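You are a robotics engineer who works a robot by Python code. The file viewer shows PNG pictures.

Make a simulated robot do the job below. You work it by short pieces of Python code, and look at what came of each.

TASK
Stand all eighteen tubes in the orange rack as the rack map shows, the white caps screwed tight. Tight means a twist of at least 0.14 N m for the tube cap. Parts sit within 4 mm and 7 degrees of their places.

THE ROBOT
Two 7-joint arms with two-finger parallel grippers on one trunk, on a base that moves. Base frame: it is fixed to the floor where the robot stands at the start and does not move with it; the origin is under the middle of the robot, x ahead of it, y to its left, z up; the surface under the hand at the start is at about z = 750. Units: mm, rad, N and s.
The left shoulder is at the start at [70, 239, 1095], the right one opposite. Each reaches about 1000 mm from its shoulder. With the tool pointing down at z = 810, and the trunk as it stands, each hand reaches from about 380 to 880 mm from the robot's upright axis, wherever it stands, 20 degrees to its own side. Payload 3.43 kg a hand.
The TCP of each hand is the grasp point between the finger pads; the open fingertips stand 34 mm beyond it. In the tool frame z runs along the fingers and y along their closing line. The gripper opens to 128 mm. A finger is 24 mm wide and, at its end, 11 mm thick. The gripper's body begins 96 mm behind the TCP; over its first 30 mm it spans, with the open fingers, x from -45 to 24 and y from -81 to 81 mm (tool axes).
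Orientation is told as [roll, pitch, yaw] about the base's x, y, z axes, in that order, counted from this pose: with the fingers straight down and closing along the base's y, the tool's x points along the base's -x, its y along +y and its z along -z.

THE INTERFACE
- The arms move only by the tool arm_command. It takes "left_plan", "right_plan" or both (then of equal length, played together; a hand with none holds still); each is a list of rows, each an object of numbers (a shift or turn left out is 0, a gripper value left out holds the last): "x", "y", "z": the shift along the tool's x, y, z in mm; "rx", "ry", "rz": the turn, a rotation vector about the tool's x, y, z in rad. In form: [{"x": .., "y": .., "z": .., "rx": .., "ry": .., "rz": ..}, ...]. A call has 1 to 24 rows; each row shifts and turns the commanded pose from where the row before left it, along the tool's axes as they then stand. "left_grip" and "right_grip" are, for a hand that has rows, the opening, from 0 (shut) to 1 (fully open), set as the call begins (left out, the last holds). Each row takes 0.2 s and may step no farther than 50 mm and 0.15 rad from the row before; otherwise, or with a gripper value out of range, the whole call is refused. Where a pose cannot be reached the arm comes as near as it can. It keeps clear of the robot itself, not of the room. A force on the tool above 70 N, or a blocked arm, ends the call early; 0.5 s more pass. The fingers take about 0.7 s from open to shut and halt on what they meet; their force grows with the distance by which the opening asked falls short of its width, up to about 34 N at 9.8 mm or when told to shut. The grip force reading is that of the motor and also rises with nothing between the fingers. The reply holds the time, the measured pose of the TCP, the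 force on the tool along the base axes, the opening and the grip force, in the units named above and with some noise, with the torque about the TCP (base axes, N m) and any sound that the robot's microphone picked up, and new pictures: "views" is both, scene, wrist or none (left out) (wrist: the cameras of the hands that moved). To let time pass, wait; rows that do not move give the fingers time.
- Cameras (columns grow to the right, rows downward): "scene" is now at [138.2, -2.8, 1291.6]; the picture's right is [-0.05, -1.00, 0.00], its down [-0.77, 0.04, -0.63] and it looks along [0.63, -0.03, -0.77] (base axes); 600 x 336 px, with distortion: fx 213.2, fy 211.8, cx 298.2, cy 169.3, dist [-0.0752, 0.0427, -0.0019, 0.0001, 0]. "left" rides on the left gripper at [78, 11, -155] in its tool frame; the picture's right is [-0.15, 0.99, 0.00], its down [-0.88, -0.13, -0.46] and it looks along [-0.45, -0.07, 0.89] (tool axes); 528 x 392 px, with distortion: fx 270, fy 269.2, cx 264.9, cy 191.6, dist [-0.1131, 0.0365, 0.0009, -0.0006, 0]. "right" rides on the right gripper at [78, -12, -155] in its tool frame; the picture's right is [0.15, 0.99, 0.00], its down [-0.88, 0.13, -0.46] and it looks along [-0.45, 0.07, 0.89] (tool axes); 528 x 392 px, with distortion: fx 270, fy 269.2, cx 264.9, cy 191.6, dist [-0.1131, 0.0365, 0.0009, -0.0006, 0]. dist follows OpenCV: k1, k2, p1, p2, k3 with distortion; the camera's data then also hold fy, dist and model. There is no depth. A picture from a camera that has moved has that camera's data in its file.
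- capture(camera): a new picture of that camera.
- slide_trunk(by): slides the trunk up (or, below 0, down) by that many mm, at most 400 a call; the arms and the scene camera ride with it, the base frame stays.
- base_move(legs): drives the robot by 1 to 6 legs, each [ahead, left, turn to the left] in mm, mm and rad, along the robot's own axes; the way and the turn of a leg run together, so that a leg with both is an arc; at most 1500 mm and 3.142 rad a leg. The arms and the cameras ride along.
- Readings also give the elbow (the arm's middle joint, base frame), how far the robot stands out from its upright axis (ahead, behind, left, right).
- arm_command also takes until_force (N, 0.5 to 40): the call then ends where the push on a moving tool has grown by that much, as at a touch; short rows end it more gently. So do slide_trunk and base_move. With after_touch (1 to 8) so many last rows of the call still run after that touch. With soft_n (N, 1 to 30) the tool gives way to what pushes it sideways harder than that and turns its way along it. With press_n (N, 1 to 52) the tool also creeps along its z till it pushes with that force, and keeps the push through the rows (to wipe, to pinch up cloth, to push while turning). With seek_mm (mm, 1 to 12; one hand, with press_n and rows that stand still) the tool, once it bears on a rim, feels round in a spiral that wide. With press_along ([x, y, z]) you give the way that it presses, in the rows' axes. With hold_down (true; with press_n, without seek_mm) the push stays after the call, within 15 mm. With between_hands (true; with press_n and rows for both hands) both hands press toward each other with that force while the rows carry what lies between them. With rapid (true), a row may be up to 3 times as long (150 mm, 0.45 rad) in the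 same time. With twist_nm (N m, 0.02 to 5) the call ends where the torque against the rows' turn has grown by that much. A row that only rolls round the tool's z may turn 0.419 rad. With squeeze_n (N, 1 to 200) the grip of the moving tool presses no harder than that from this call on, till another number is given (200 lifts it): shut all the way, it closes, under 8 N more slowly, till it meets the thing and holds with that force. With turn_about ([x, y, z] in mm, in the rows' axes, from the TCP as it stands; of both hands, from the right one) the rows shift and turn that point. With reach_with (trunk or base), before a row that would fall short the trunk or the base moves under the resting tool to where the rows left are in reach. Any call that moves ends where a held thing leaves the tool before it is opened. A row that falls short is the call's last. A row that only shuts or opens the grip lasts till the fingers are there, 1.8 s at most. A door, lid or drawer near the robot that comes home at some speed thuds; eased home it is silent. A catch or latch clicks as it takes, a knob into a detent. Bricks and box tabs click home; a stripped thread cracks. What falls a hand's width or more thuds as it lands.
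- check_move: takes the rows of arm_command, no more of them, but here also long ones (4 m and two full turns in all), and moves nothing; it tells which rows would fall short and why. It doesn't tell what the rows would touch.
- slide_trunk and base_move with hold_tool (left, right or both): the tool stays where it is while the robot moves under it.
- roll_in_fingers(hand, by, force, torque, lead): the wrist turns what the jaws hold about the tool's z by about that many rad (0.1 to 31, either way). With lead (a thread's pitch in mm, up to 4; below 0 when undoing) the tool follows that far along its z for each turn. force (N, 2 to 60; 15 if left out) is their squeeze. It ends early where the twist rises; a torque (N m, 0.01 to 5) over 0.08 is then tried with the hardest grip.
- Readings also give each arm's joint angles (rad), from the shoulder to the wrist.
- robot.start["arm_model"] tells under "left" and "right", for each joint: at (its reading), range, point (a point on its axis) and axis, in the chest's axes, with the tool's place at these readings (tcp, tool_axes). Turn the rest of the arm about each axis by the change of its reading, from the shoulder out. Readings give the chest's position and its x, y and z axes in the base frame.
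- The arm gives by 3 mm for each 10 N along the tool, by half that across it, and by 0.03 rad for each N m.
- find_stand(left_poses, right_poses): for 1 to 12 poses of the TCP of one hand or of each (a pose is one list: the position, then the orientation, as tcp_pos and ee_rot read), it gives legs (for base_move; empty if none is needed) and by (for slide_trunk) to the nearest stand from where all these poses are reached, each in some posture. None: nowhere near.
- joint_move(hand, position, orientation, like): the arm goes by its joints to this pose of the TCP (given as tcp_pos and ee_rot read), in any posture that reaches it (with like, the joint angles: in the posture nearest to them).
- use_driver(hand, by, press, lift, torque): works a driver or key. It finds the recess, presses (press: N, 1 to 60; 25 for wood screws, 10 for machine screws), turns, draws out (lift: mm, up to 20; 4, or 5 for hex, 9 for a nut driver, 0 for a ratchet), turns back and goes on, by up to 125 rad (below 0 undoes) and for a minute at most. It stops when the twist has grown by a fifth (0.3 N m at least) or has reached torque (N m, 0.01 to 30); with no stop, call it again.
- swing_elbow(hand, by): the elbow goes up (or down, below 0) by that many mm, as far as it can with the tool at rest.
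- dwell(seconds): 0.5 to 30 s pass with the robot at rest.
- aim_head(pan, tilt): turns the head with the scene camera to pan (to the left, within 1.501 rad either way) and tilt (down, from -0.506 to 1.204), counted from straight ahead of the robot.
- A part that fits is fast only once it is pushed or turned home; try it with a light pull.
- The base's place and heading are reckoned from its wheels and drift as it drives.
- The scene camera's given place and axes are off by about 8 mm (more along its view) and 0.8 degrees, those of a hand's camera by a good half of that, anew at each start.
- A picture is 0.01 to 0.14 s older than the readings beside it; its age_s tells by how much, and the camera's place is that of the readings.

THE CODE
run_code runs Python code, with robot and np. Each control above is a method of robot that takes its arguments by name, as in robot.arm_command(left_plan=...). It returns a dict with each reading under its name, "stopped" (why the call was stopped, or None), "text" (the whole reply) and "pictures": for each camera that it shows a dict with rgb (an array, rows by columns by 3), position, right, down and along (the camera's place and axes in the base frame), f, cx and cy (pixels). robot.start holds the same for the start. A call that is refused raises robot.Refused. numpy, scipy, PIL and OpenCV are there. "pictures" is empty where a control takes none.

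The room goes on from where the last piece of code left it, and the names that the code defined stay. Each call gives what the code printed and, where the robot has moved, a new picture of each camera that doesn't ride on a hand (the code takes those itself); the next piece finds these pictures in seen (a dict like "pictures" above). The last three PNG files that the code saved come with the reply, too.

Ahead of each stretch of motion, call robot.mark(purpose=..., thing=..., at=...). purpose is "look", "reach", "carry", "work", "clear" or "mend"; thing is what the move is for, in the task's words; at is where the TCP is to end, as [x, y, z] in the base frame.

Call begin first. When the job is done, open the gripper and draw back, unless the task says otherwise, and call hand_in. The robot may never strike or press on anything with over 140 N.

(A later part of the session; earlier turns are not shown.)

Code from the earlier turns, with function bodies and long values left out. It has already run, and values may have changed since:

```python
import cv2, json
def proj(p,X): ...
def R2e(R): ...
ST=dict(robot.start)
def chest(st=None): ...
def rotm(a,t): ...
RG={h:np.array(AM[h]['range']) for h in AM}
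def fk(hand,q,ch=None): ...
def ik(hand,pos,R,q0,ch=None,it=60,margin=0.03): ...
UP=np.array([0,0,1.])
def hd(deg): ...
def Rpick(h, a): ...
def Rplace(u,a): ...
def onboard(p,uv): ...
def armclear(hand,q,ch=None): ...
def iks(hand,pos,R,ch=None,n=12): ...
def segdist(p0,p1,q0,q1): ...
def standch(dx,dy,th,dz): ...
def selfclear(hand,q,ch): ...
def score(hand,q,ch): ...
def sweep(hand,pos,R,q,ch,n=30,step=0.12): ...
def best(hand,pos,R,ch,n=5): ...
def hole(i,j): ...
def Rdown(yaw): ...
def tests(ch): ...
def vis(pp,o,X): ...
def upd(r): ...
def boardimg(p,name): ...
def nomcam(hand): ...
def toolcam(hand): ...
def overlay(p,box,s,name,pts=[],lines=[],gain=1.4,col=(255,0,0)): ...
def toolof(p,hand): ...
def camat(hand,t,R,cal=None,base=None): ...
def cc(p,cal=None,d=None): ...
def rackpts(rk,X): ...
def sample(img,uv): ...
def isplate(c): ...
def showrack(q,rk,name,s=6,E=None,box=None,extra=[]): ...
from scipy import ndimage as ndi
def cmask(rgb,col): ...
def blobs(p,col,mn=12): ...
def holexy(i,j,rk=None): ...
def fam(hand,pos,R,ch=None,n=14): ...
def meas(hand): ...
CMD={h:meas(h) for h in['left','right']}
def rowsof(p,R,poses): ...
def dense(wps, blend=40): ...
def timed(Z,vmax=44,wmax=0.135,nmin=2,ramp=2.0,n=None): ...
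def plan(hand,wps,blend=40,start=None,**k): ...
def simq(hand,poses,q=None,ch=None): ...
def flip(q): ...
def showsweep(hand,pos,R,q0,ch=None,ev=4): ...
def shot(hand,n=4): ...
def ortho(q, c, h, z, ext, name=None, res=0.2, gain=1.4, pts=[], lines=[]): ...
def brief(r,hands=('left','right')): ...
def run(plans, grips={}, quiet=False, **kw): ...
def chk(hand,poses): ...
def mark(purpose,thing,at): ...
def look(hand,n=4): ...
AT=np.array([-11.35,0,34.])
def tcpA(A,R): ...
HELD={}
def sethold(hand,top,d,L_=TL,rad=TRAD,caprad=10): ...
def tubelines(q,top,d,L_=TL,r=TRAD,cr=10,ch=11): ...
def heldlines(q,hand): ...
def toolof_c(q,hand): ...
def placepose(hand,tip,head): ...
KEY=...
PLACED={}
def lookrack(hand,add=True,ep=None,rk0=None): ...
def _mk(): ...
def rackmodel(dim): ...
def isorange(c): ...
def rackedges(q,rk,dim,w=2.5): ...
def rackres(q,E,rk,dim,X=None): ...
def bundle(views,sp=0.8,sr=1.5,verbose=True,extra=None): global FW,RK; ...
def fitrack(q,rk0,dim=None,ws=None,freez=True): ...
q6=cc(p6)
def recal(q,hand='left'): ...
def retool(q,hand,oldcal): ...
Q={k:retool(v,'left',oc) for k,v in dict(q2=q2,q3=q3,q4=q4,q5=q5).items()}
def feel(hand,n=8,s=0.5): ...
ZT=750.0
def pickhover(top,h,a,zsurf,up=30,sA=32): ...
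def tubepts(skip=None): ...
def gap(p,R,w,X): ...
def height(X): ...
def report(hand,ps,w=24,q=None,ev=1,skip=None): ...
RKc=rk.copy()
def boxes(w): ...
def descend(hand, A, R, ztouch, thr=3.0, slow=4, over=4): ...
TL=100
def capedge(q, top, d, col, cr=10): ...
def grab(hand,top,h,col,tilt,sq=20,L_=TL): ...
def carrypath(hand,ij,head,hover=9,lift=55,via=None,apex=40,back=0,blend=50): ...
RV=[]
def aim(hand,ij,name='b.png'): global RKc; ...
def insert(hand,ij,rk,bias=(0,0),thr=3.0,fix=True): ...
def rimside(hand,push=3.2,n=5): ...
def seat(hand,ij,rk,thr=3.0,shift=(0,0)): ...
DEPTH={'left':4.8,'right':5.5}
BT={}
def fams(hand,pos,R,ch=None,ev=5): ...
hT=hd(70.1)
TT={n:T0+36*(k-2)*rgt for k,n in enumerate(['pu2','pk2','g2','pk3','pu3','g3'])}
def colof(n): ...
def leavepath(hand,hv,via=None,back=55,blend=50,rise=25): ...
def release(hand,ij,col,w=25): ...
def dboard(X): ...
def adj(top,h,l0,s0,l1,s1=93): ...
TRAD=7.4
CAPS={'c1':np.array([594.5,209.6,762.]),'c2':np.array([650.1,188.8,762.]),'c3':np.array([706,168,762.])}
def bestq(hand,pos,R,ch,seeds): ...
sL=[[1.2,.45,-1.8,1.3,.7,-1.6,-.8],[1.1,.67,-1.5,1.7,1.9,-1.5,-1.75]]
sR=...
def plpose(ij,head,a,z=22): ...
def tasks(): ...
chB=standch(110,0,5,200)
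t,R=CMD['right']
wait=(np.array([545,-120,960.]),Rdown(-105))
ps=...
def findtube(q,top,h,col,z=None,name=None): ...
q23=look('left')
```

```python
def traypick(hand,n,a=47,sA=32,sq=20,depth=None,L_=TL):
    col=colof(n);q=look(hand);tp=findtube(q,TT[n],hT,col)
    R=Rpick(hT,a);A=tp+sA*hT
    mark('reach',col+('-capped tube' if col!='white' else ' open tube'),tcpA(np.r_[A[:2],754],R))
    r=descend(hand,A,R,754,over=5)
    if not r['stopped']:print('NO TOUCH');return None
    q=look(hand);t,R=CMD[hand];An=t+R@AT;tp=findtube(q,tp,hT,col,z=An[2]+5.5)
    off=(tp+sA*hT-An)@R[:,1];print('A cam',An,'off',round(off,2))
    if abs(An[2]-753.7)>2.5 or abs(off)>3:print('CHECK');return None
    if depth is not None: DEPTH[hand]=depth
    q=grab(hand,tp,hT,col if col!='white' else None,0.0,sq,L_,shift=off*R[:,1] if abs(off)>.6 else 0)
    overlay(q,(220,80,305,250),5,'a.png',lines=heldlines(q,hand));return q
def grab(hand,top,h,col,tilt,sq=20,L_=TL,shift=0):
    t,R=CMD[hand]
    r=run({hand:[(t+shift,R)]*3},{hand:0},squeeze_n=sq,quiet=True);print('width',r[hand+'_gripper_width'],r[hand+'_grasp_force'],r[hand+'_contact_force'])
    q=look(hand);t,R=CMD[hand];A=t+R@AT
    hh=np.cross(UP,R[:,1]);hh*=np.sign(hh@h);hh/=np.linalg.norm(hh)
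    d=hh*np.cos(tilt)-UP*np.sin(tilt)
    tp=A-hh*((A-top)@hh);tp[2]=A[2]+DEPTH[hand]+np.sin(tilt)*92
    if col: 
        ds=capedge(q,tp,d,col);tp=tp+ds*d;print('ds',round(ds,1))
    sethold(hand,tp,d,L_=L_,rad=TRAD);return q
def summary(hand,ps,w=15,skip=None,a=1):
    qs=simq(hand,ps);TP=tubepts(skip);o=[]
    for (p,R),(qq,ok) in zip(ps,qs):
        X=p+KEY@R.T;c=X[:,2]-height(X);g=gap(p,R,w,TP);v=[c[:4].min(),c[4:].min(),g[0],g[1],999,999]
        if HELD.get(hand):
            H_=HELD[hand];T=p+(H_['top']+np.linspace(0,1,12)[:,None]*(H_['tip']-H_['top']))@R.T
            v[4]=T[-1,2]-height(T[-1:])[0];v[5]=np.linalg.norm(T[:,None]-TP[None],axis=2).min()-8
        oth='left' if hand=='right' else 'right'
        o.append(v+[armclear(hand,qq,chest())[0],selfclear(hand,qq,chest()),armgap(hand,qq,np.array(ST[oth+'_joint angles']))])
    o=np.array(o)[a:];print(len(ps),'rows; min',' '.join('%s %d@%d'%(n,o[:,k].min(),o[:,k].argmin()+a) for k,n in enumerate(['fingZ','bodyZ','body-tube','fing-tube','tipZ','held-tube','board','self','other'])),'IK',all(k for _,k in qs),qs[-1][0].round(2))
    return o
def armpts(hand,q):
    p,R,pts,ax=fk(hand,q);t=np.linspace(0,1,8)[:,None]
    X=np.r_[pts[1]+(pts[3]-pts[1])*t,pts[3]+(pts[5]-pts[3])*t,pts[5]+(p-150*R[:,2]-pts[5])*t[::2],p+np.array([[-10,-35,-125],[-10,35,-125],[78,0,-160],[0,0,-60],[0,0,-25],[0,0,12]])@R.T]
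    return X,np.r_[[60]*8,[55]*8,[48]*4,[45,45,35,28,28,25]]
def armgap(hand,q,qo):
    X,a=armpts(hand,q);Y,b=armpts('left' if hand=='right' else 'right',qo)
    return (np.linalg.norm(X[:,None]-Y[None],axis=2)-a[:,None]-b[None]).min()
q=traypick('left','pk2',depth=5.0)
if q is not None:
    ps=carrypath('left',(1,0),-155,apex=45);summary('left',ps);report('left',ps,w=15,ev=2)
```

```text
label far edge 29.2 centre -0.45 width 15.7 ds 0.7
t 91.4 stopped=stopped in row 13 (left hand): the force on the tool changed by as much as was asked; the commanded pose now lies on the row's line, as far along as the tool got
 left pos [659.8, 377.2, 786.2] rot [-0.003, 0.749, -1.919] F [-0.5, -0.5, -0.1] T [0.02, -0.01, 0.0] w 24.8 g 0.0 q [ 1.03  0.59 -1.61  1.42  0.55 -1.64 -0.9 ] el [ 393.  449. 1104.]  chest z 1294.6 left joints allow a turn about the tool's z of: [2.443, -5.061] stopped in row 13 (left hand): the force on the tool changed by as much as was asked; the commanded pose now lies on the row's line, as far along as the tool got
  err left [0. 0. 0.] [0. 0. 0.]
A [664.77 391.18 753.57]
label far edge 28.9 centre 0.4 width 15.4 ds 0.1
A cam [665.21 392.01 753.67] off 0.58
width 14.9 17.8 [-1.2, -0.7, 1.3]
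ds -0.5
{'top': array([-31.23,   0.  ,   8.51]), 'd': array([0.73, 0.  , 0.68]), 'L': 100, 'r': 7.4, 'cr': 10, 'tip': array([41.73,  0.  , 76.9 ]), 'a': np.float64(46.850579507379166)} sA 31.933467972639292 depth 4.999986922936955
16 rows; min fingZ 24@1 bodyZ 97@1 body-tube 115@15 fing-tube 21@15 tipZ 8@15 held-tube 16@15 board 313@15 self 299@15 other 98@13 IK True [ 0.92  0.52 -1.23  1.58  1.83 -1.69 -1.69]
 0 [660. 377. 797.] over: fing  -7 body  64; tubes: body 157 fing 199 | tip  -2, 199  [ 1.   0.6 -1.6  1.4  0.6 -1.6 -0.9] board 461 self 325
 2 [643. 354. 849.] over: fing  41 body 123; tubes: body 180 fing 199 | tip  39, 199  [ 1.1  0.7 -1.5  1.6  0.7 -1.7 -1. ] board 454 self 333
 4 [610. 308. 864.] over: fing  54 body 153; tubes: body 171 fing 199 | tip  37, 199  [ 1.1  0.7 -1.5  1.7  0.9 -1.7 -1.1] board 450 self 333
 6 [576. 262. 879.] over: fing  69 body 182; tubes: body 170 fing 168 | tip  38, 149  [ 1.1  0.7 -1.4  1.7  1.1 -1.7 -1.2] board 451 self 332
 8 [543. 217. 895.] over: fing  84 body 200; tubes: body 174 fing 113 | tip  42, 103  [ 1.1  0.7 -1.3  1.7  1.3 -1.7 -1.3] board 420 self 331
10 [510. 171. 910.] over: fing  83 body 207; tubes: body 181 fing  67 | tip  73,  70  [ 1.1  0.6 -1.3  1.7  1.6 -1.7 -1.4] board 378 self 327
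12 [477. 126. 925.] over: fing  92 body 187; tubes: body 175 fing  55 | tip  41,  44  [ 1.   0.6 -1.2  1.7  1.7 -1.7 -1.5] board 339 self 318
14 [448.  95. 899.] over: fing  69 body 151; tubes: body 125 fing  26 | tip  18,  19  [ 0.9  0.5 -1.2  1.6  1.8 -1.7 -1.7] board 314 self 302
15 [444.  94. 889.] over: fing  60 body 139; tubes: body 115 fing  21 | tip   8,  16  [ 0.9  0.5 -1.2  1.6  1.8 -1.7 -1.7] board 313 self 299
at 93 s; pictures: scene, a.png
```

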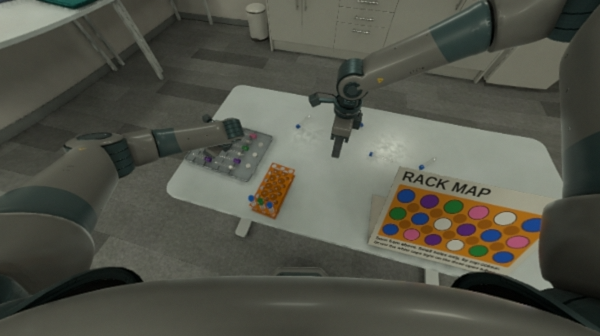

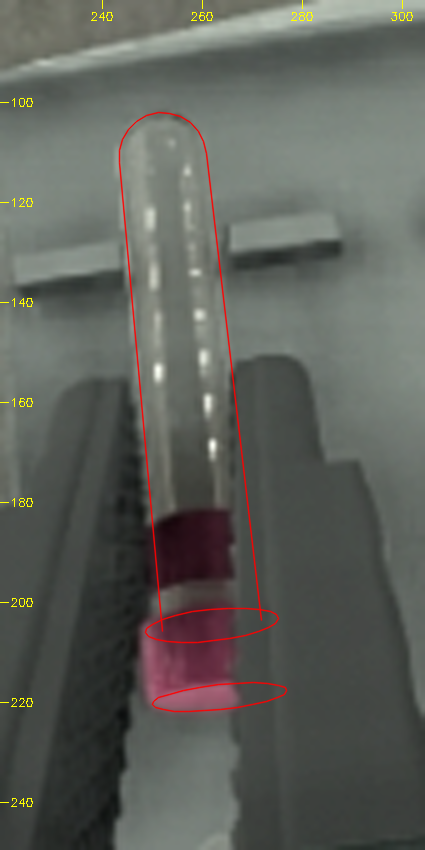

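```python
def place(hand,ij,ps,col,bias=(0,0)):
    mark('carry',col+'-capped tube',ps[-1][0]-[0,0,52])
    r=run({hand:ps},quiet=True)
    if r['stopped']:return False
    q,rk=aim(hand,ij,'b.png');p=RV[-1]
    t,R=CMD[hand];H_=HELD[hand];tip=t+R@H_['tip']
    if len(p['E'])<60 or np.linalg.norm((tip-holexy(*ij,rk))[:2])>5 or abs(rk[2]-796)>3 or r[hand+'_gripper_width']<13:print('CHECK');return False
    if col!='white':
        ds=capedge(q,t+R@H_['top'],R@H_['d'],col);print('slip',round(ds,1))
    r=insert(hand,ij,rk,bias)
    q,rk=aim(hand,ij,'c.png');t,R=CMD[hand];dep=rk[2]-(t+R@H_['tip'])[2]
    print('SEATED' if dep>41 and r['stopped'] else 'NOT SEATED',round(dep,1));return dep>41 and bool(r['stopped'])
ok=place('left',(1,0),ps,'pink')
```

```text
err left [-1.51  1.61  4.2 ] [-3.63 -6.85 -1.19]
rack [478.56  95.65 795.97 -20.59] d [-0.94 -0.67 -0.49 -0.28] 191 0.12 | axis-hole [1.53 2.61] tip above 11.5 lean mrad [ 7.37 -2.38]
slip -0.3
t 100.4 stopped=stopped in row 18 (left hand): the force on the tool changed by as much as was asked; the commanded pose now lies on the row's line, as far along as the tool got
 left pos [441.9, 92.4, 836.3] rot [0.007, -0.814, -2.712] F [-1.3, -0.5, -0.1] T [-0.01, -0.01, -0.02] w 14.9 g 18.0 q [ 0.87  0.5  -1.25  1.51  1.76 -1.65 -1.78] el [ 378.  418. 1050.]  chest z 1293.8 left joints allow a turn about the tool's z of: [1.222, -4.887] stopped in row 18 (left hand): the force on the tool changed by as much as was asked; the commanded pose now lies on the row's line, as far along as the tool got
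depth by reading 42.8
rack [478.25  95.28 796.32 -20.59] d [-0.31 -0.37  0.35 -0.  ] 245 0.16 | axis-hole [-0.04 -0.39] tip above -43.1 lean mrad [ 2.43 -3.45]
SEATED 43.1
at 100 s; pictures: scene, b.png, c.png
```

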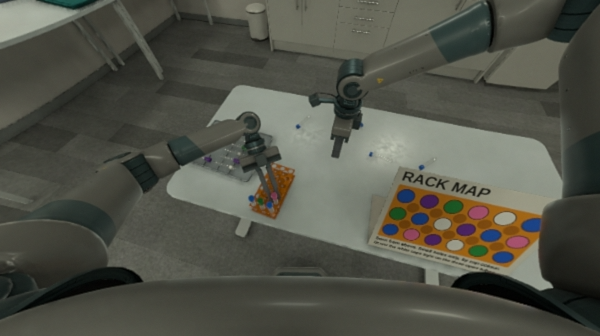

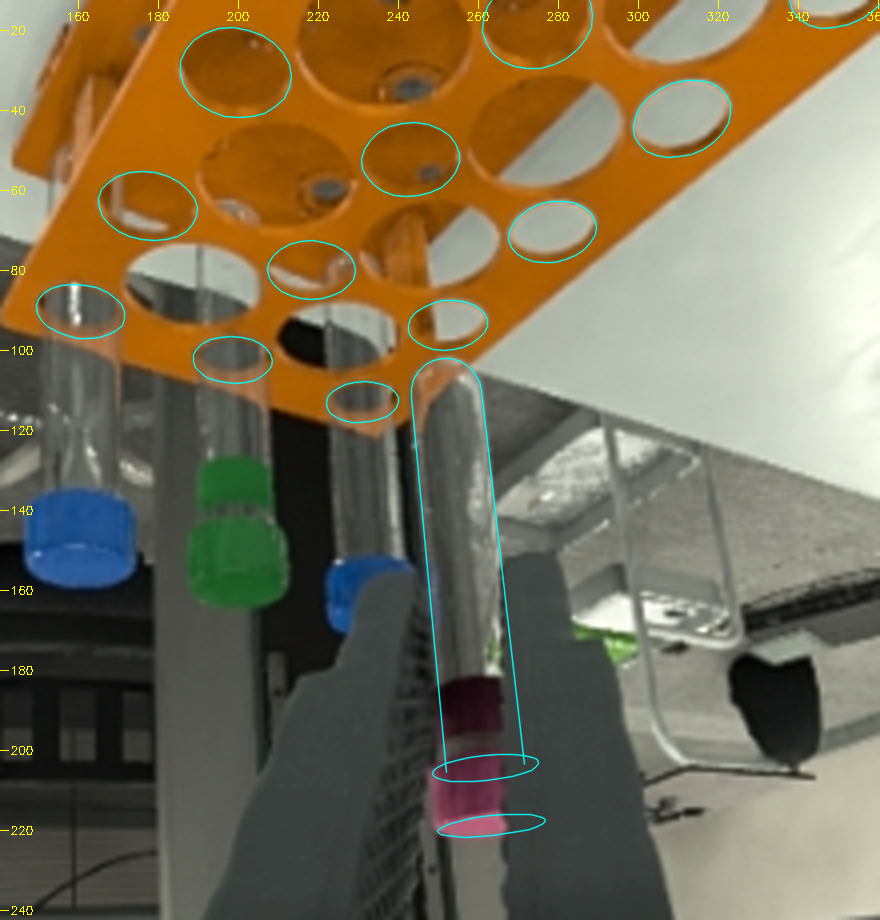

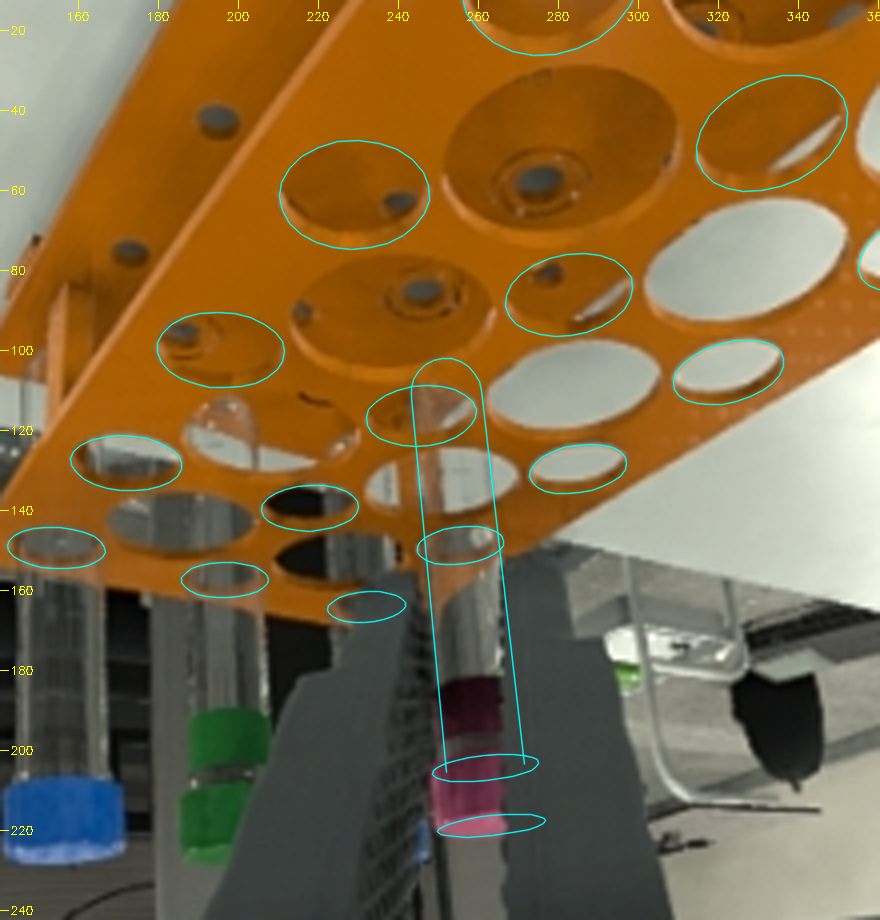

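```python
HELD['left']=None;PLACED[(1,0)]='pink'
hv=pickhover(*BT['b2'],47,ZT,35)
ps=leavepath('left',hv);summary('left',ps,25);pk=(hv[0]-[0,0,34],hv[1]);report('left',ps+[pk],w=25,ev=2);print(chk('left',ps+[pk])['text'])
```

```text
17 rows; min fingZ 34@16 bodyZ 106@14 body-tube 121@1 fing-tube 19@1 tipZ 999@1 held-tube 999@1 board 315@7 self 267@15 other 86@11 IK True [ 1.04  0.22 -1.38  0.97  0.98 -0.59 -2.97]
 0 [450.  96. 844.] over: fing  15 body  94; tubes: body  89 fing   5  [ 0.9  0.5 -1.2  1.5  1.8 -1.7 -1.8] board 318 self 292
 2 [502. 102. 874.] over: fing  42 body 139; tubes: body 145 fing  44  [ 1.   0.5 -1.2  1.4  1.7 -1.7 -1.9] board 333 self 302
 4 [548.  88. 874.] over: fing  39 body 161; tubes: body 163 fing  91  [ 1.   0.4 -1.2  1.4  1.6 -1.7 -2. ] board 322 self 303
 6 [594.  73. 874.] over: fing  44 body 168; tubes: body 186 fing 144  [ 1.1  0.4 -1.3  1.4  1.4 -1.6 -2.2] board 316 self 303
 8 [640.  59. 874.] over: fing  85 body 175; tubes: body 199 fing 199  [ 1.1  0.4 -1.3  1.4  1.3 -1.4 -2.3] board 316 self 303
10 [685.  44. 874.] over: fing  84 body 167; tubes: body 199 fing 199  [ 1.1  0.4 -1.3  1.4  1.2 -1.3 -2.4] board 322 self 302
12 [735.  29. 865.] over: fing  76 body 148; tubes: body 199 fing 199  [ 1.1  0.3 -1.3  1.3  1.  -1.1 -2.6] board 335 self 295
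14 [793.  10. 834.] over: fing  48 body 106; tubes: body 199 fing 199  [ 1.   0.3 -1.3  1.1  0.9 -0.8 -2.8] board 366 self 276
16 [823.   1. 818.] over: fing  34 body 107; tubes: body 199 fing 199  [ 1.   0.2 -1.4  1.   1.  -0.6 -3. ] board 387 self 268
17 [823.   1. 784.] over: fing   0 body  73; tubes: body 199 fing 199  [ 1.1  0.2 -1.6  0.9  1.1 -0.4 -3. ] board 392 self 266
every row is in reach
at 100 s; pictures: scene
```

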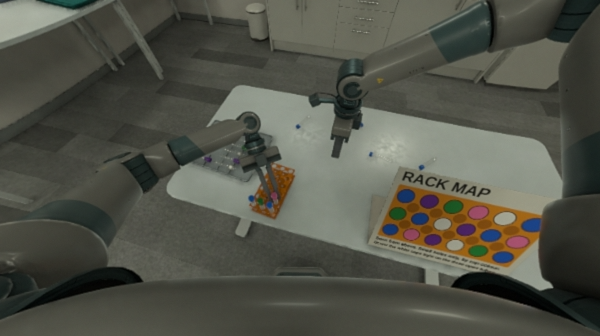

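```python
tb,hb=BT['b2'];Rb=Rpick(hd(-28),47);hv=(tcpA(np.r_[(tb+32*hb)[:2],ZT+35],Rb),Rb)
ps=leavepath('left',hv);summary('left',ps,25)
release('left',(1,0),'pink')
mark('reach','blue-capped tube beyond the rack',hv[0]);r=run({'left':ps})
q24=look('left');ortho(q24,tb,hb,758,(-50,50,-20,120),'b.png',res=.2)
```

```text
17 rows; min fingZ 34@16 bodyZ 107@16 body-tube 120@1 fing-tube 17@1 tipZ 999@1 held-tube 999@1 board 310@8 self 264@16 other 68@11 IK True [ 1.03  0.21 -1.4   1.03  0.71 -0.66 -2.58]
t 105.1 stopped=None
 left pos [821.3, -0.7, 818.5] rot [0.001, 0.749, 2.656] F [0.3, 1.0, 0.1] T [-0.01, 0.04, -0.05] w 25.0 g 0.1 q [ 1.03  0.22 -1.4   1.07  0.68 -0.68 -2.55] el [ 438.  299. 1081.]  chest z 1293.1 left joints allow a turn about the tool's z of: [1.745, -3.84]
  err left [0.11 0.65 0.89] [0.05 1.66 2.42]
at 105 s; pictures: scene, b.png
```

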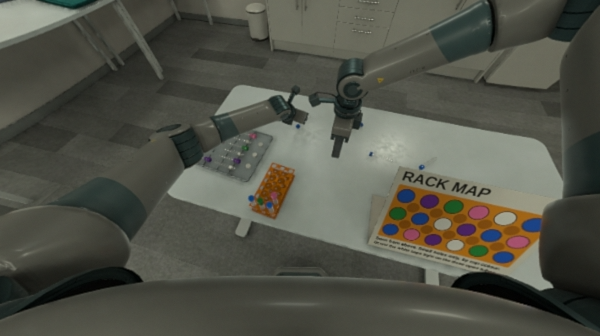

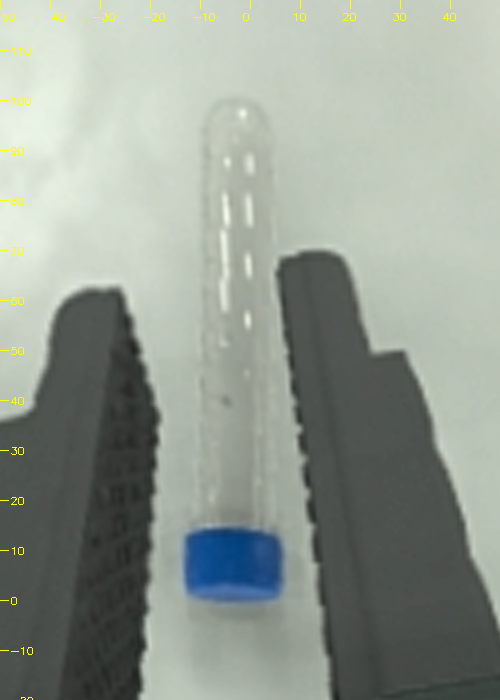

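```python
def tablepick(hand,tb,hb,head,a=47,sA=32,depth=4.6,zt=751):
    Rb=Rpick(hd(head),a);Ab=tb+sA*hb
    mark('reach','blue-capped tube',tcpA(np.r_[Ab[:2],zt],Rb))
    r=descend(hand,Ab,Rb,zt,over=6)
    if not r['stopped']:print('NO TOUCH');return None
    look(hand);t,R=CMD[hand];An=t+R@AT;print('A cam',An)
    if abs(An[2]-zt)>3:print('CHECK');return None
    DEPTH[hand]=depth
    q=grab(hand,tb,hb,'blue',np.arcsin(2.4/85))
    c=proj(q,An)[0].astype(int);overlay(q,(c[0]-45,c[1]-110,c[0]+45,c[1]+60),5,'a.png',lines=heldlines(q,hand));return q
tb,hb=adj(*BT['b2'],-3.3,1,-2.5);print(np.degrees(np.arctan2(hb[1],hb[0])))
q=tablepick('left',tb,hb,-33)
if q is not None:
    ps=carrypath('left',(1,1),-155,apex=45,via=[(0.5,(660,110,905))]);summary('left',ps)
```

```text
-38.35219316812886
t 108.6 stopped=stopped in row 15 (left hand): the force on the tool changed by as much as was asked; the commanded pose now lies on the row's line, as far along as the tool got
 left pos [825.1, 1.5, 783.5] rot [-0.007, 0.751, 2.564] F [0.0, 0.2, 0.5] T [0.01, 0.02, -0.01] w 25.0 g 0.0 q [ 1.02  0.18 -1.45  0.92  0.85 -0.53 -2.76] el [ 436.  285. 1074.]  chest z 1293.1 left joints allow a turn about the tool's z of: [1.745, -4.538] stopped in row 15 (left hand): the force on the tool changed by as much as was asked; the commanded pose now lies on the row's line, as far along as the tool got
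  err left [0. 0. 0.] [0. 0. 0.]
A [837.72  -6.44 750.9 ]
A cam [837.5   -6.16 750.19]
width 14.6 17.5 [1.3, -0.2, 1.4]
ds 1.7
{'top': array([-29.52,   0.  ,   7.26]), 'd': array([0.71, 0.  , 0.7 ]), 'L': 100, 'r': 7.4, 'cr': 10, 'tip': array([41.62,  0.  , 77.53]), 'a': np.float64(45.35100693935048)} sA 31.721819864142162 depth 6.256344942624926
17 rows; min fingZ 41@1 bodyZ 114@1 body-tube 132@16 fing-tube 20@16 tipZ 8@16 held-tube 16@16 board 343@16 self 273@1 other 100@11 IK True [ 0.99  0.59 -1.31  1.59  1.87 -1.65 -1.75]
at 110 s; pictures: scene, a.png
```

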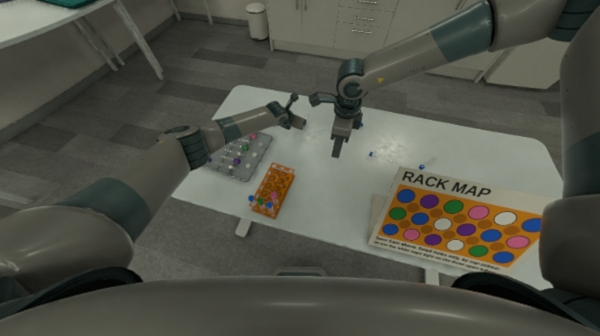

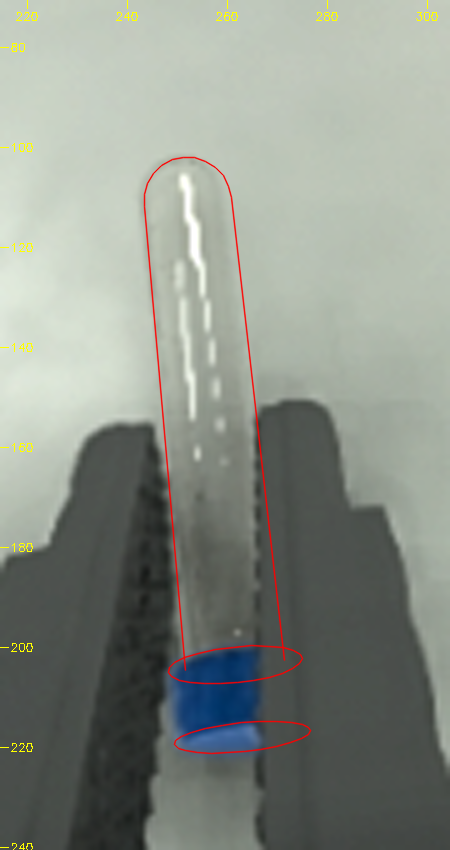

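```python
ok=place('left',(1,1),ps,'blue')
```

```text
err left [-2.83 -0.6   2.18] [-1.69  8.57  0.12]
rack [478.49  96.07 796.72 -20.52] d [0.24 0.79 0.4  0.07] 211 0.13 | axis-hole [-1.62  0.59] tip above 10.2 lean mrad [-6.68  0.09]
slip -0.5
t 118.0 stopped=stopped in row 19 (left hand): the force on the tool changed by as much as was asked; the commanded pose now lies on the row's line, as far along as the tool got
 left pos [454.1, 123.8, 839.2] rot [-0.001, -0.798, -2.705] F [-0.4, 1.2, -0.3] T [-0.04, 0.01, 0.03] w 14.5 g 19.5 q [ 0.95  0.56 -1.36  1.5   1.83 -1.6  -1.84] el [ 382.  439. 1076.]  chest z 1291.7 left joints allow a turn about the tool's z of: [1.047, -5.411] stopped in row 19 (left hand): the force on the tool changed by as much as was asked; the commanded pose now lies on the row's line, as far along as the tool got
depth by reading 41.4
rack [478.92  96.11 796.52 -20.7 ] d [ 0.43  0.03 -0.2  -0.18] 237 0.16 | axis-hole [ 0.27 -0.39] tip above -43.1 lean mrad [-5.78 -0.1 ]
SEATED 43.1
at 118 s; pictures: scene, b.png, c.png
```

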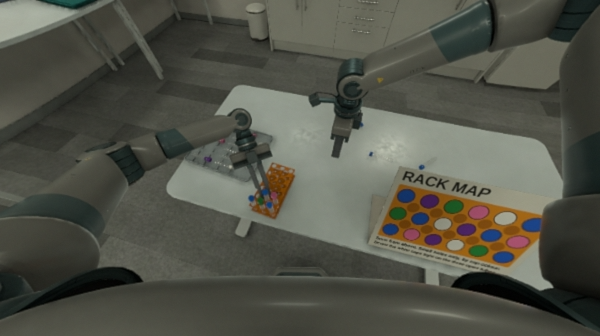

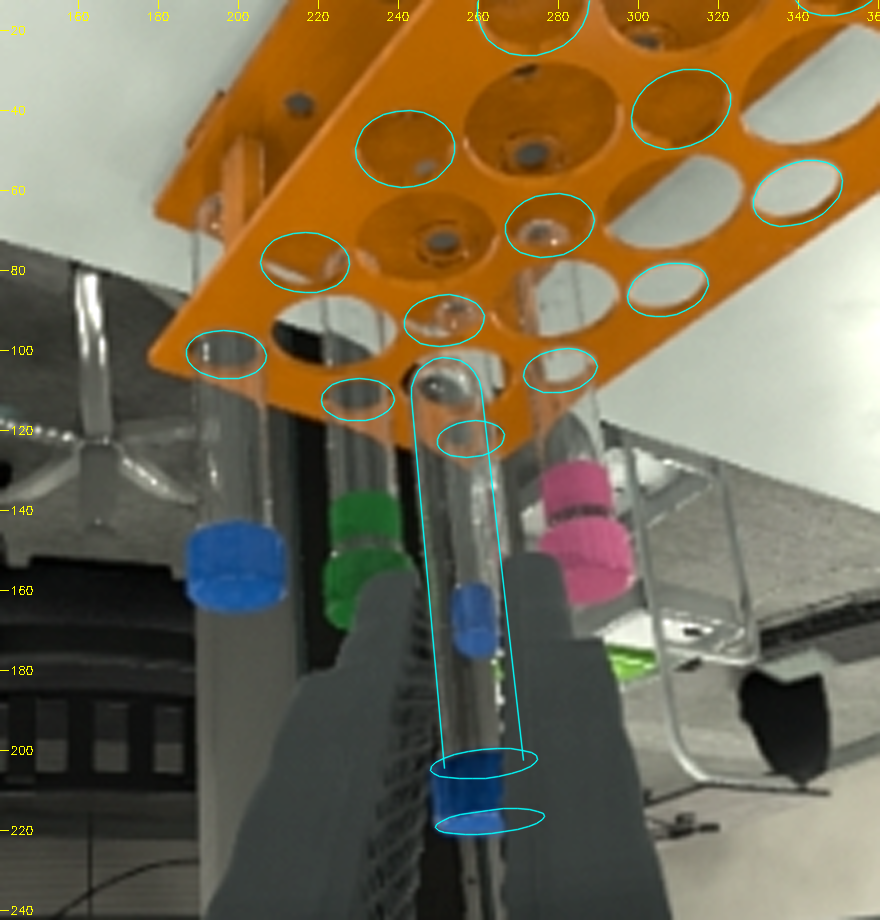

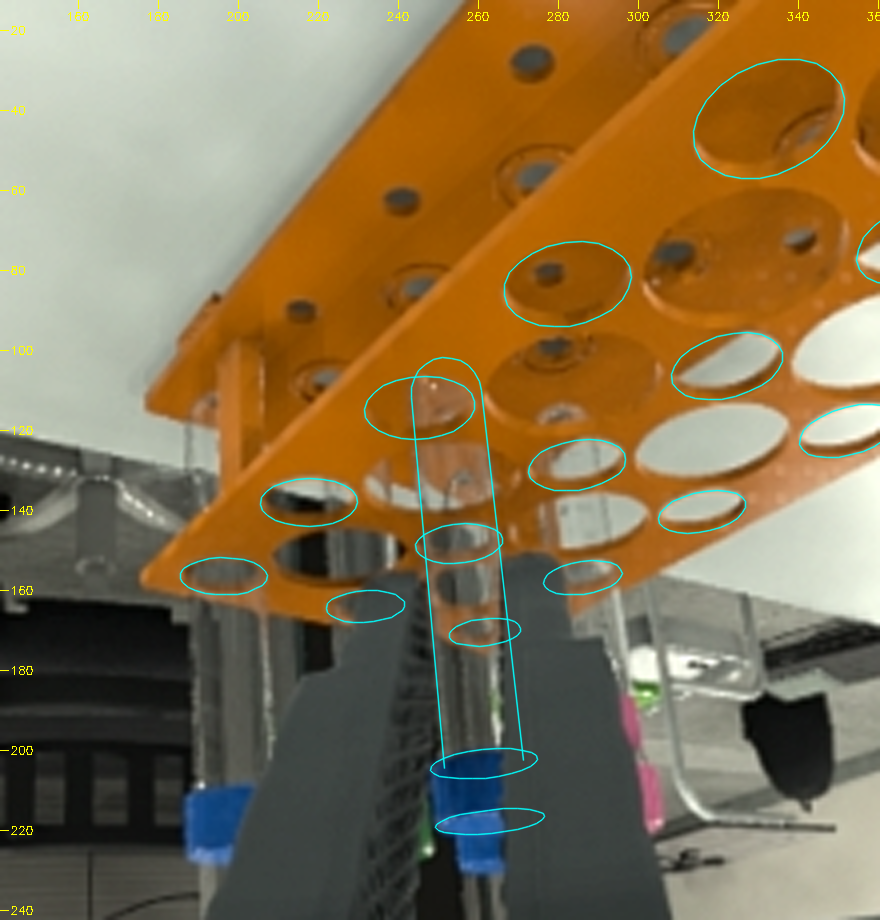

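```python
def totray(hand,ij,col,n,a=47,sA=32,via=None,go=True):
    hv=pickhover(TT[n],hT,a,752,32,sA);keep=HELD[hand];HELD[hand]=None
    if ij is not None:PLACED[ij]=col
    ps=leavepath(hand,hv,via);o=summary(hand,ps+[(hv[0]-[0,0,30],hv[1])],25)
    c=chk(hand,ps+[(hv[0]-[0,0,30],hv[1])])['text'];print(c)
    if not go or 'every row' not in c or o[:,3].min()<5 or o[:,6:].min()<30:print('NOT RUN');return False
    release(hand,ij,col)
    cn=colof(n);mark('reach',cn+('-capped tube' if cn!='white' else ' open tube'),hv[0]);r=run({hand:ps},quiet=True);return not r['stopped']
if totray('left',(1,1),'blue','pu2'):
    q=traypick('left','pu2',depth=5.0)
    if q is not None:
        ps=carrypath('left',(1,2),-155,apex=45);summary('left',ps)
```

```text
17 rows; min fingZ -18@16 bodyZ 54@16 body-tube 130@16 fing-tube 17@1 tipZ 999@1 held-tube 999@1 board 366@1 self 321@1 other 165@1 IK True [ 1.07  0.65 -1.72  1.53  0.59 -1.63 -0.8 ]
every row is in reach
label far edge 28.5 centre -1.85 width 15.7 ds 0.0
t 125.3 stopped=stopped in row 11 (left hand): the force on the tool changed by as much as was asked; the commanded pose now lies on the row's line, as far along as the tool got
 left pos [624.3, 390.7, 787.9] rot [0.004, 0.75, -1.914] F [0.8, 0.2, 0.9] T [0.0, 0.02, -0.02] w 24.7 g 0.0 q [ 1.06  0.66 -1.7   1.56  0.57 -1.65 -0.8 ] el [ 379.  477. 1114.]  chest z 1292.3 left joints allow a turn about the tool's z of: [2.618, -5.061] stopped in row 11 (left hand): the force on the tool changed by as much as was asked; the commanded pose now lies on the row's line, as far along as the tool got
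  err left [0. 0. 0.] [0. 0. 0.]
A [629.43 404.66 755.29]
label far edge 29.3 centre 1.25 width 15.1 ds 0.5
A cam [629.04 404.26 753.75] off 2.24
width 14.9 17.3 [-0.7, 1.4, 0.0]
ds 0.2
{'top': array([-30.54,   0.  ,   9.23]), 'd': array([0.73, 0.  , 0.68]), 'L': 100, 'r': 7.4, 'cr': 10, 'tip': array([42.54,  0.  , 77.49]), 'a': np.float64(46.95681621388325)} sA 30.93337942894232 depth 4.999995285057089
16 rows; min fingZ 24@1 bodyZ 97@1 body-tube 150@15 fing-tube 21@15 tipZ 9@15 held-tube 16@15 board 381@15 self 331@1 other 152@13 IK True [ 1.02  0.62 -1.34  1.51  1.92 -1.68 -1.85]
at 126 s; pictures: scene, a.png
```

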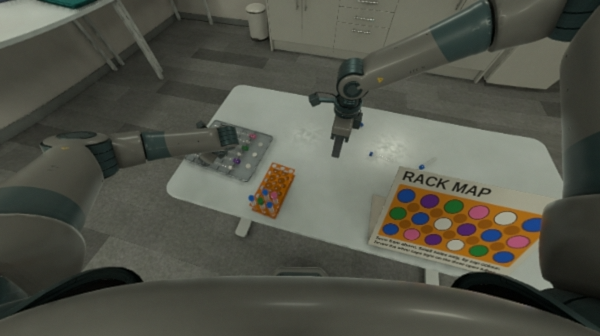

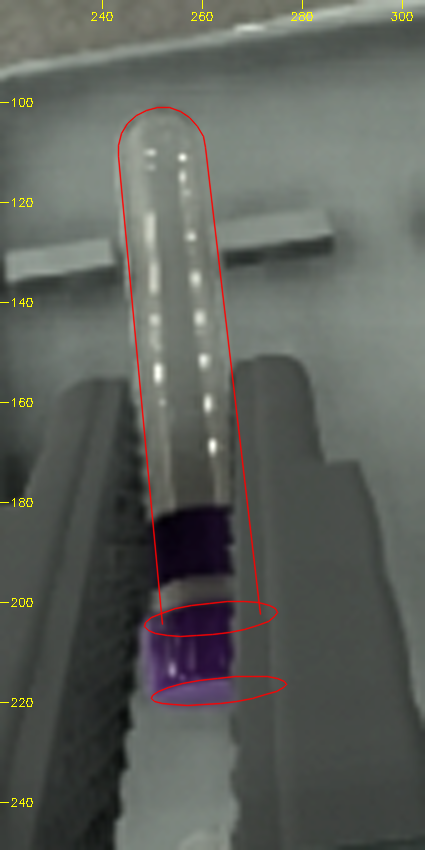

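```python
ok=place('left',(1,2),ps,'purple')
```

```text
rack [477.67  94.66 795.38 -20.69] d [-1.25 -1.45 -1.14  0.01] 249 0.15 | axis-hole [1.37 1.5 ] tip above 9.4 lean mrad [ 6.7  -3.88]
slip -0.7
t 134.5 stopped=stopped in row 19 (left hand): the force on the tool changed by as much as was asked; the commanded pose now lies on the row's line, as far along as the tool got
 left pos [466.4, 156.6, 838.0] rot [0.008, -0.818, -2.71] F [-0.1, 0.2, -0.4] T [-0.05, 0.06, 0.0] w 14.9 g 17.8 q [ 0.95  0.6  -1.34  1.45  1.86 -1.64 -1.92] el [ 376.  450. 1082.]  chest z 1291.9 left joints allow a turn about the tool's z of: [1.047, -5.411] stopped in row 19 (left hand): the force on the tool changed by as much as was asked; the commanded pose now lies on the row's line, as far along as the tool got
depth by reading 41.4
rack [478.18  96.89 796.64 -20.8 ] d [ 0.51  2.23  1.26 -0.11] 198 0.17 | axis-hole [-0.39 -0.49] tip above -43.6 lean mrad [ 6.71 -3.58]
SEATED 43.6
at 134 s; pictures: scene, b.png, c.png
```

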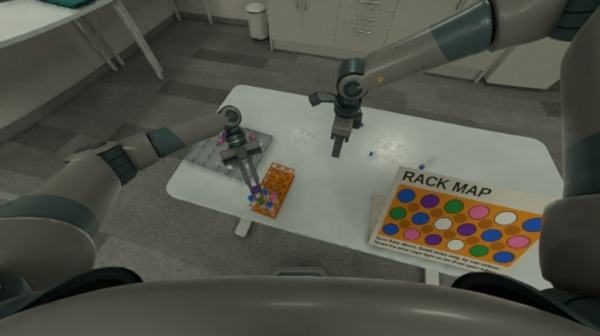

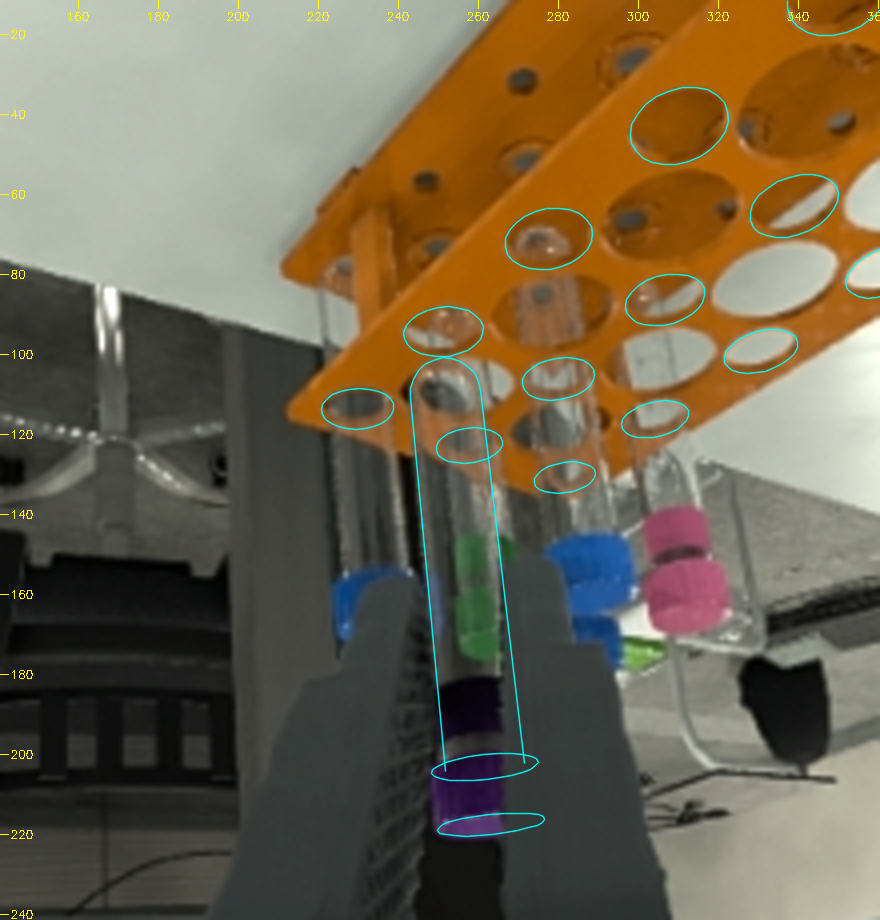

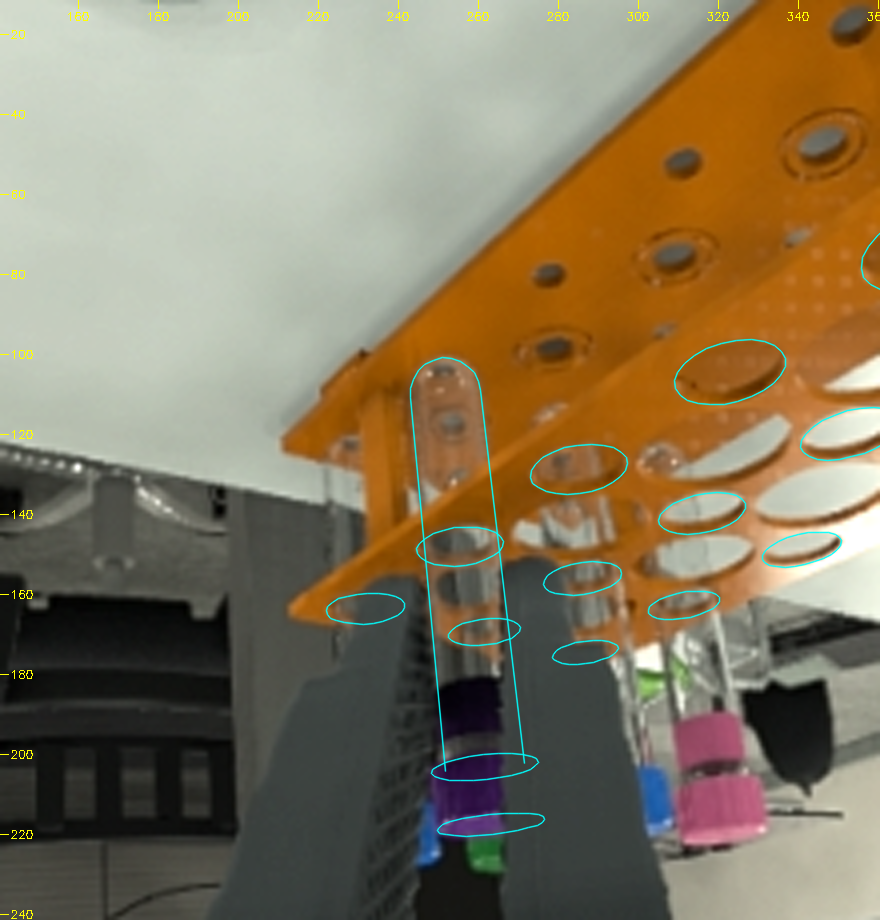

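```python
for nm,p in[('21',holexy(2,1,RKc)+[0,0,100]),('30',holexy(3,0,RKc)+[0,0,100]),('42',holexy(4,2,RKc)+[0,0,100]),('c1',CAPS['c1']+[0,0,25]),('c3',CAPS['c3']+[0,0,25])]:
    print(nm);showsweep('left',p,Rdown(0),[1.4,.7,-1.7,1.9,1.5,-1.5,1],chB,ev=5)
HELD['left']=None;PLACED[(1,2)]='purple'
t,R=CMD['left'];waitL=(np.array([490,335,945.]),Rdown(-40))
ps=plan('left',[(t-55*R[:,2],R),(np.array([510,270,925.]),Rdown(-100)@rotm([0,1,0],np.radians(12))),waitL],blend=60,wmax=.145)
summary('left',ps,25);report('left',ps,w=25,ev=3)
```

```text
21
    6 [ 1.9   0.01 -2.54  2.33  1.07 -0.67  2.3 ] [ 572.  268. 1406.]
    37 [ 1.63  0.29 -2.21  2.33  1.15 -1.09  2.04] [ 567.  377. 1301.]
    37 [ 1.26  0.45 -1.79  2.33  1.12 -1.51  1.84] [ 522.  434. 1167.]
    22 [ 0.86  0.45 -1.35  2.33  1.01 -1.9   1.63] [ 452.  428. 1041.]
30
    6 [ 1.95 -0.13 -2.53  2.22  1.21 -0.55  2.27] [ 566.  207. 1425.]
    59 [ 1.71  0.13 -2.25  2.22  1.25 -0.97  2.05] [ 581.  313. 1332.]
    59 [ 1.35  0.32 -1.86  2.22  1.18 -1.42  1.87] [ 552.  384. 1195.]
    35 [ 0.96  0.35 -1.44  2.22  1.05 -1.83  1.68] [ 488.  389. 1061.]
42
    6 [ 1.91  0.08 -2.54  2.13  1.35 -0.61  1.9 ] [ 568.  298. 1412.]
    74 [ 1.66  0.33 -2.2   2.13  1.31 -1.02  1.76] [ 560.  395. 1315.]
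    76 [ 1.3   0.47 -1.75  2.13  1.21 -1.45  1.62] [ 523.  444. 1185.]
    35 [ 0.92  0.46 -1.29  2.13  1.05 -1.83  1.44] [ 466.  433. 1062.]
c1
    6 [ 1.64  0.34 -2.54  1.86  1.29 -0.66  1.54] [ 556.  407. 1295.]
    82 [ 1.38  0.56 -2.1   1.86  1.19 -1.03  1.36] [ 507.  480. 1206.]
    82 [ 1.02  0.64 -1.59  1.86  1.04 -1.37  1.19] [ 446.  502. 1106.]
    67 [ 0.67  0.57 -1.09  1.86  0.85 -1.67  0.97] [ 384.  474. 1010.]
    15 [ 0.4   0.37 -0.64  1.86  0.56 -1.93  0.66] [328. 396. 931.]
c3
    6 [ 1.62  0.16 -2.54  1.46  1.81 -0.63  1.07] [ 579.  332. 1290.]
    82 [ 1.43  0.34 -2.13  1.46  1.48 -0.96  1.1 ] [ 553.  397. 1220.]
    82 [ 1.14  0.43 -1.63  1.46  1.19 -1.3   1.01] [ 509.  424. 1124.]
    81 [ 0.84  0.37 -1.12  1.46  0.89 -1.6   0.83] [ 460.  400. 1032.]
    34 [ 0.61  0.2  -0.67  1.46  0.52 -1.84  0.56] [416. 331. 962.]
    13 [ 0.48 -0.05 -0.27  1.46  0.09 -1.94  0.21] [387. 233. 932.]
    14 [ 0.46 -0.33  0.11  1.46 -0.36 -1.89 -0.16] [379. 128. 946.]
20 rows; min fingZ 37@1 bodyZ 120@1 body-tube 139@1 fing-tube 18@1 tipZ 999@1 held-tube 999@1 board 404@1 self 294@11 other 190@10 IK True [ 1.08  1.07 -1.27  2.1   1.3  -1.57  0.29]
 0 [474. 162. 845.] over: fing  15 body  95; tubes: body 107 fing   4  [ 1.   0.6 -1.3  1.4  1.9 -1.7 -1.9] board 388 self 322
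 3 [504. 196. 886.] over: fing  99 body 169; tubes: body 161 fing  41  [ 1.1  0.7 -1.3  1.6  1.8 -1.6 -1.7] board 423 self 346
 6 [507. 225. 901.] over: fing  90 body 204; tubes: body 169 fing  73  [ 1.1  0.8 -1.4  1.8  1.5 -1.5 -1.2] board 444 self 337
 9 [509. 254. 917.] over: fing 108 body 232; tubes: body 170 fing 106  [ 1.2  0.8 -1.4  2.   1.3 -1.6 -0.7] board 463 self 309
12 [506. 283. 929.] over: fing 121 body 245; tubes: body 171 fing 131  [ 1.2  0.9 -1.4  2.1  1.2 -1.7 -0.3] board 473 self 298
15 [498. 309. 937.] over: fing 130 body 259; tubes: body 189 fing 147  [ 1.1  1.  -1.3  2.1  1.3 -1.6 -0. ] board 488 self 311
18 [491. 333. 944.] over: fing 160 body 268; tubes: body 199 fing 165  [ 1.1  1.1 -1.3  2.1  1.3 -1.6  0.3] board 508 self 308
19 [490. 335. 945.] over: fing 160 body 269; tubes: body 199 fing 167  [ 1.1  1.1 -1.3  2.1  1.3 -1.6  0.3] board 511 self 307
at 134 s; pictures: none, as the robot has not moved
```

```python
waitL=(np.array([500,335,945.]),Rdown(-25))
ps=plan('left',[(t-55*R[:,2],R),(np.array([512,270,925.]),Rdown(-95)@rotm([0,1,0],np.radians(12))),waitL],blend=60,wmax=.145)
release('left',(1,2),'purple');r=run({'left':ps})
pre={h:shot(h) for h in['left','right']}
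for h in pre: print(h,fitrack(cc(pre[h]),RKc)[0::2])
mark('reach','white open tube',[660,-60,960])
r=upd(robot.base_move(legs=[[95,0,0.105]]));brief(r);print(r['robot x, y, heading'],r['chest position'])
post={h:shot(h) for h in['left','right']}
for h in post:
    CMD[h]=toolof(post[h],h);q=cc(post[h]);print(h,fitrack(q,RKc)[0::2])
    overlay(q,(0,0,528,392),2,h+'.png',pts=proj(q,[holexy(i,j,RKc) for i in range(6) for j in range(3)]+list(CAPS.values())+list(TT.values())))
```

```text
t 140.2 stopped=None
 left pos [500.5, 334.4, 946.2] rot [-0.001, 0.006, -0.438] F [0.7, -0.5, -0.5] T [0.02, -0.03, 0.02] w 24.7 g 0.1 q [ 1.05  1.05 -1.22  2.08  1.3  -1.6   0.55] el [ 286.  596. 1185.]  chest z 1293.6 left joints allow a turn about the tool's z of: [3.491, -2.443]
  err left [ 0.5 -0.6  1.2] [ 1.63  5.86 -1.66]
left (array([480.83,  95.89, 795.25, -20.75]), np.float64(0.1531502678996192))
right (array([478.18,  96.89, 796.64, -20.8 ]), 9)
t 142.1 stopped=None
 left pos [554.7, 389.6, 946.6] rot [-0.002, 0.006, -0.332] F [-0.4, -0.3, -0.8] T [-0.03, 0.02, -0.01] w 24.7 g 0.0 q [ 1.05  1.05 -1.22  2.08  1.3  -1.6   0.55] el [ 316.  626. 1184.]
 right pos [645.4, -57.1, 960.4] rot [-0.001, -0.004, -1.726] F [-0.6, -0.1, -0.7] T [0.0, -0.02, 0.0] w 24.4 g 0.2 q [ 1.83  0.43 -2.21  1.93 -1.52  1.    0.1 ] el [ 591. -341. 1379.]  chest z 1293.4
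[87.5, 8.4, 0.102] [97.4, 6.9, 1293.4]
left (array([478.77,  97.87, 795.43, -20.57]), np.float64(0.1433203725480247))
right (array([482.8 ,  95.75, 800.21, -20.38]), np.float64(0.231694387585379))
at 142 s; pictures: scene, left.png, right.png
```

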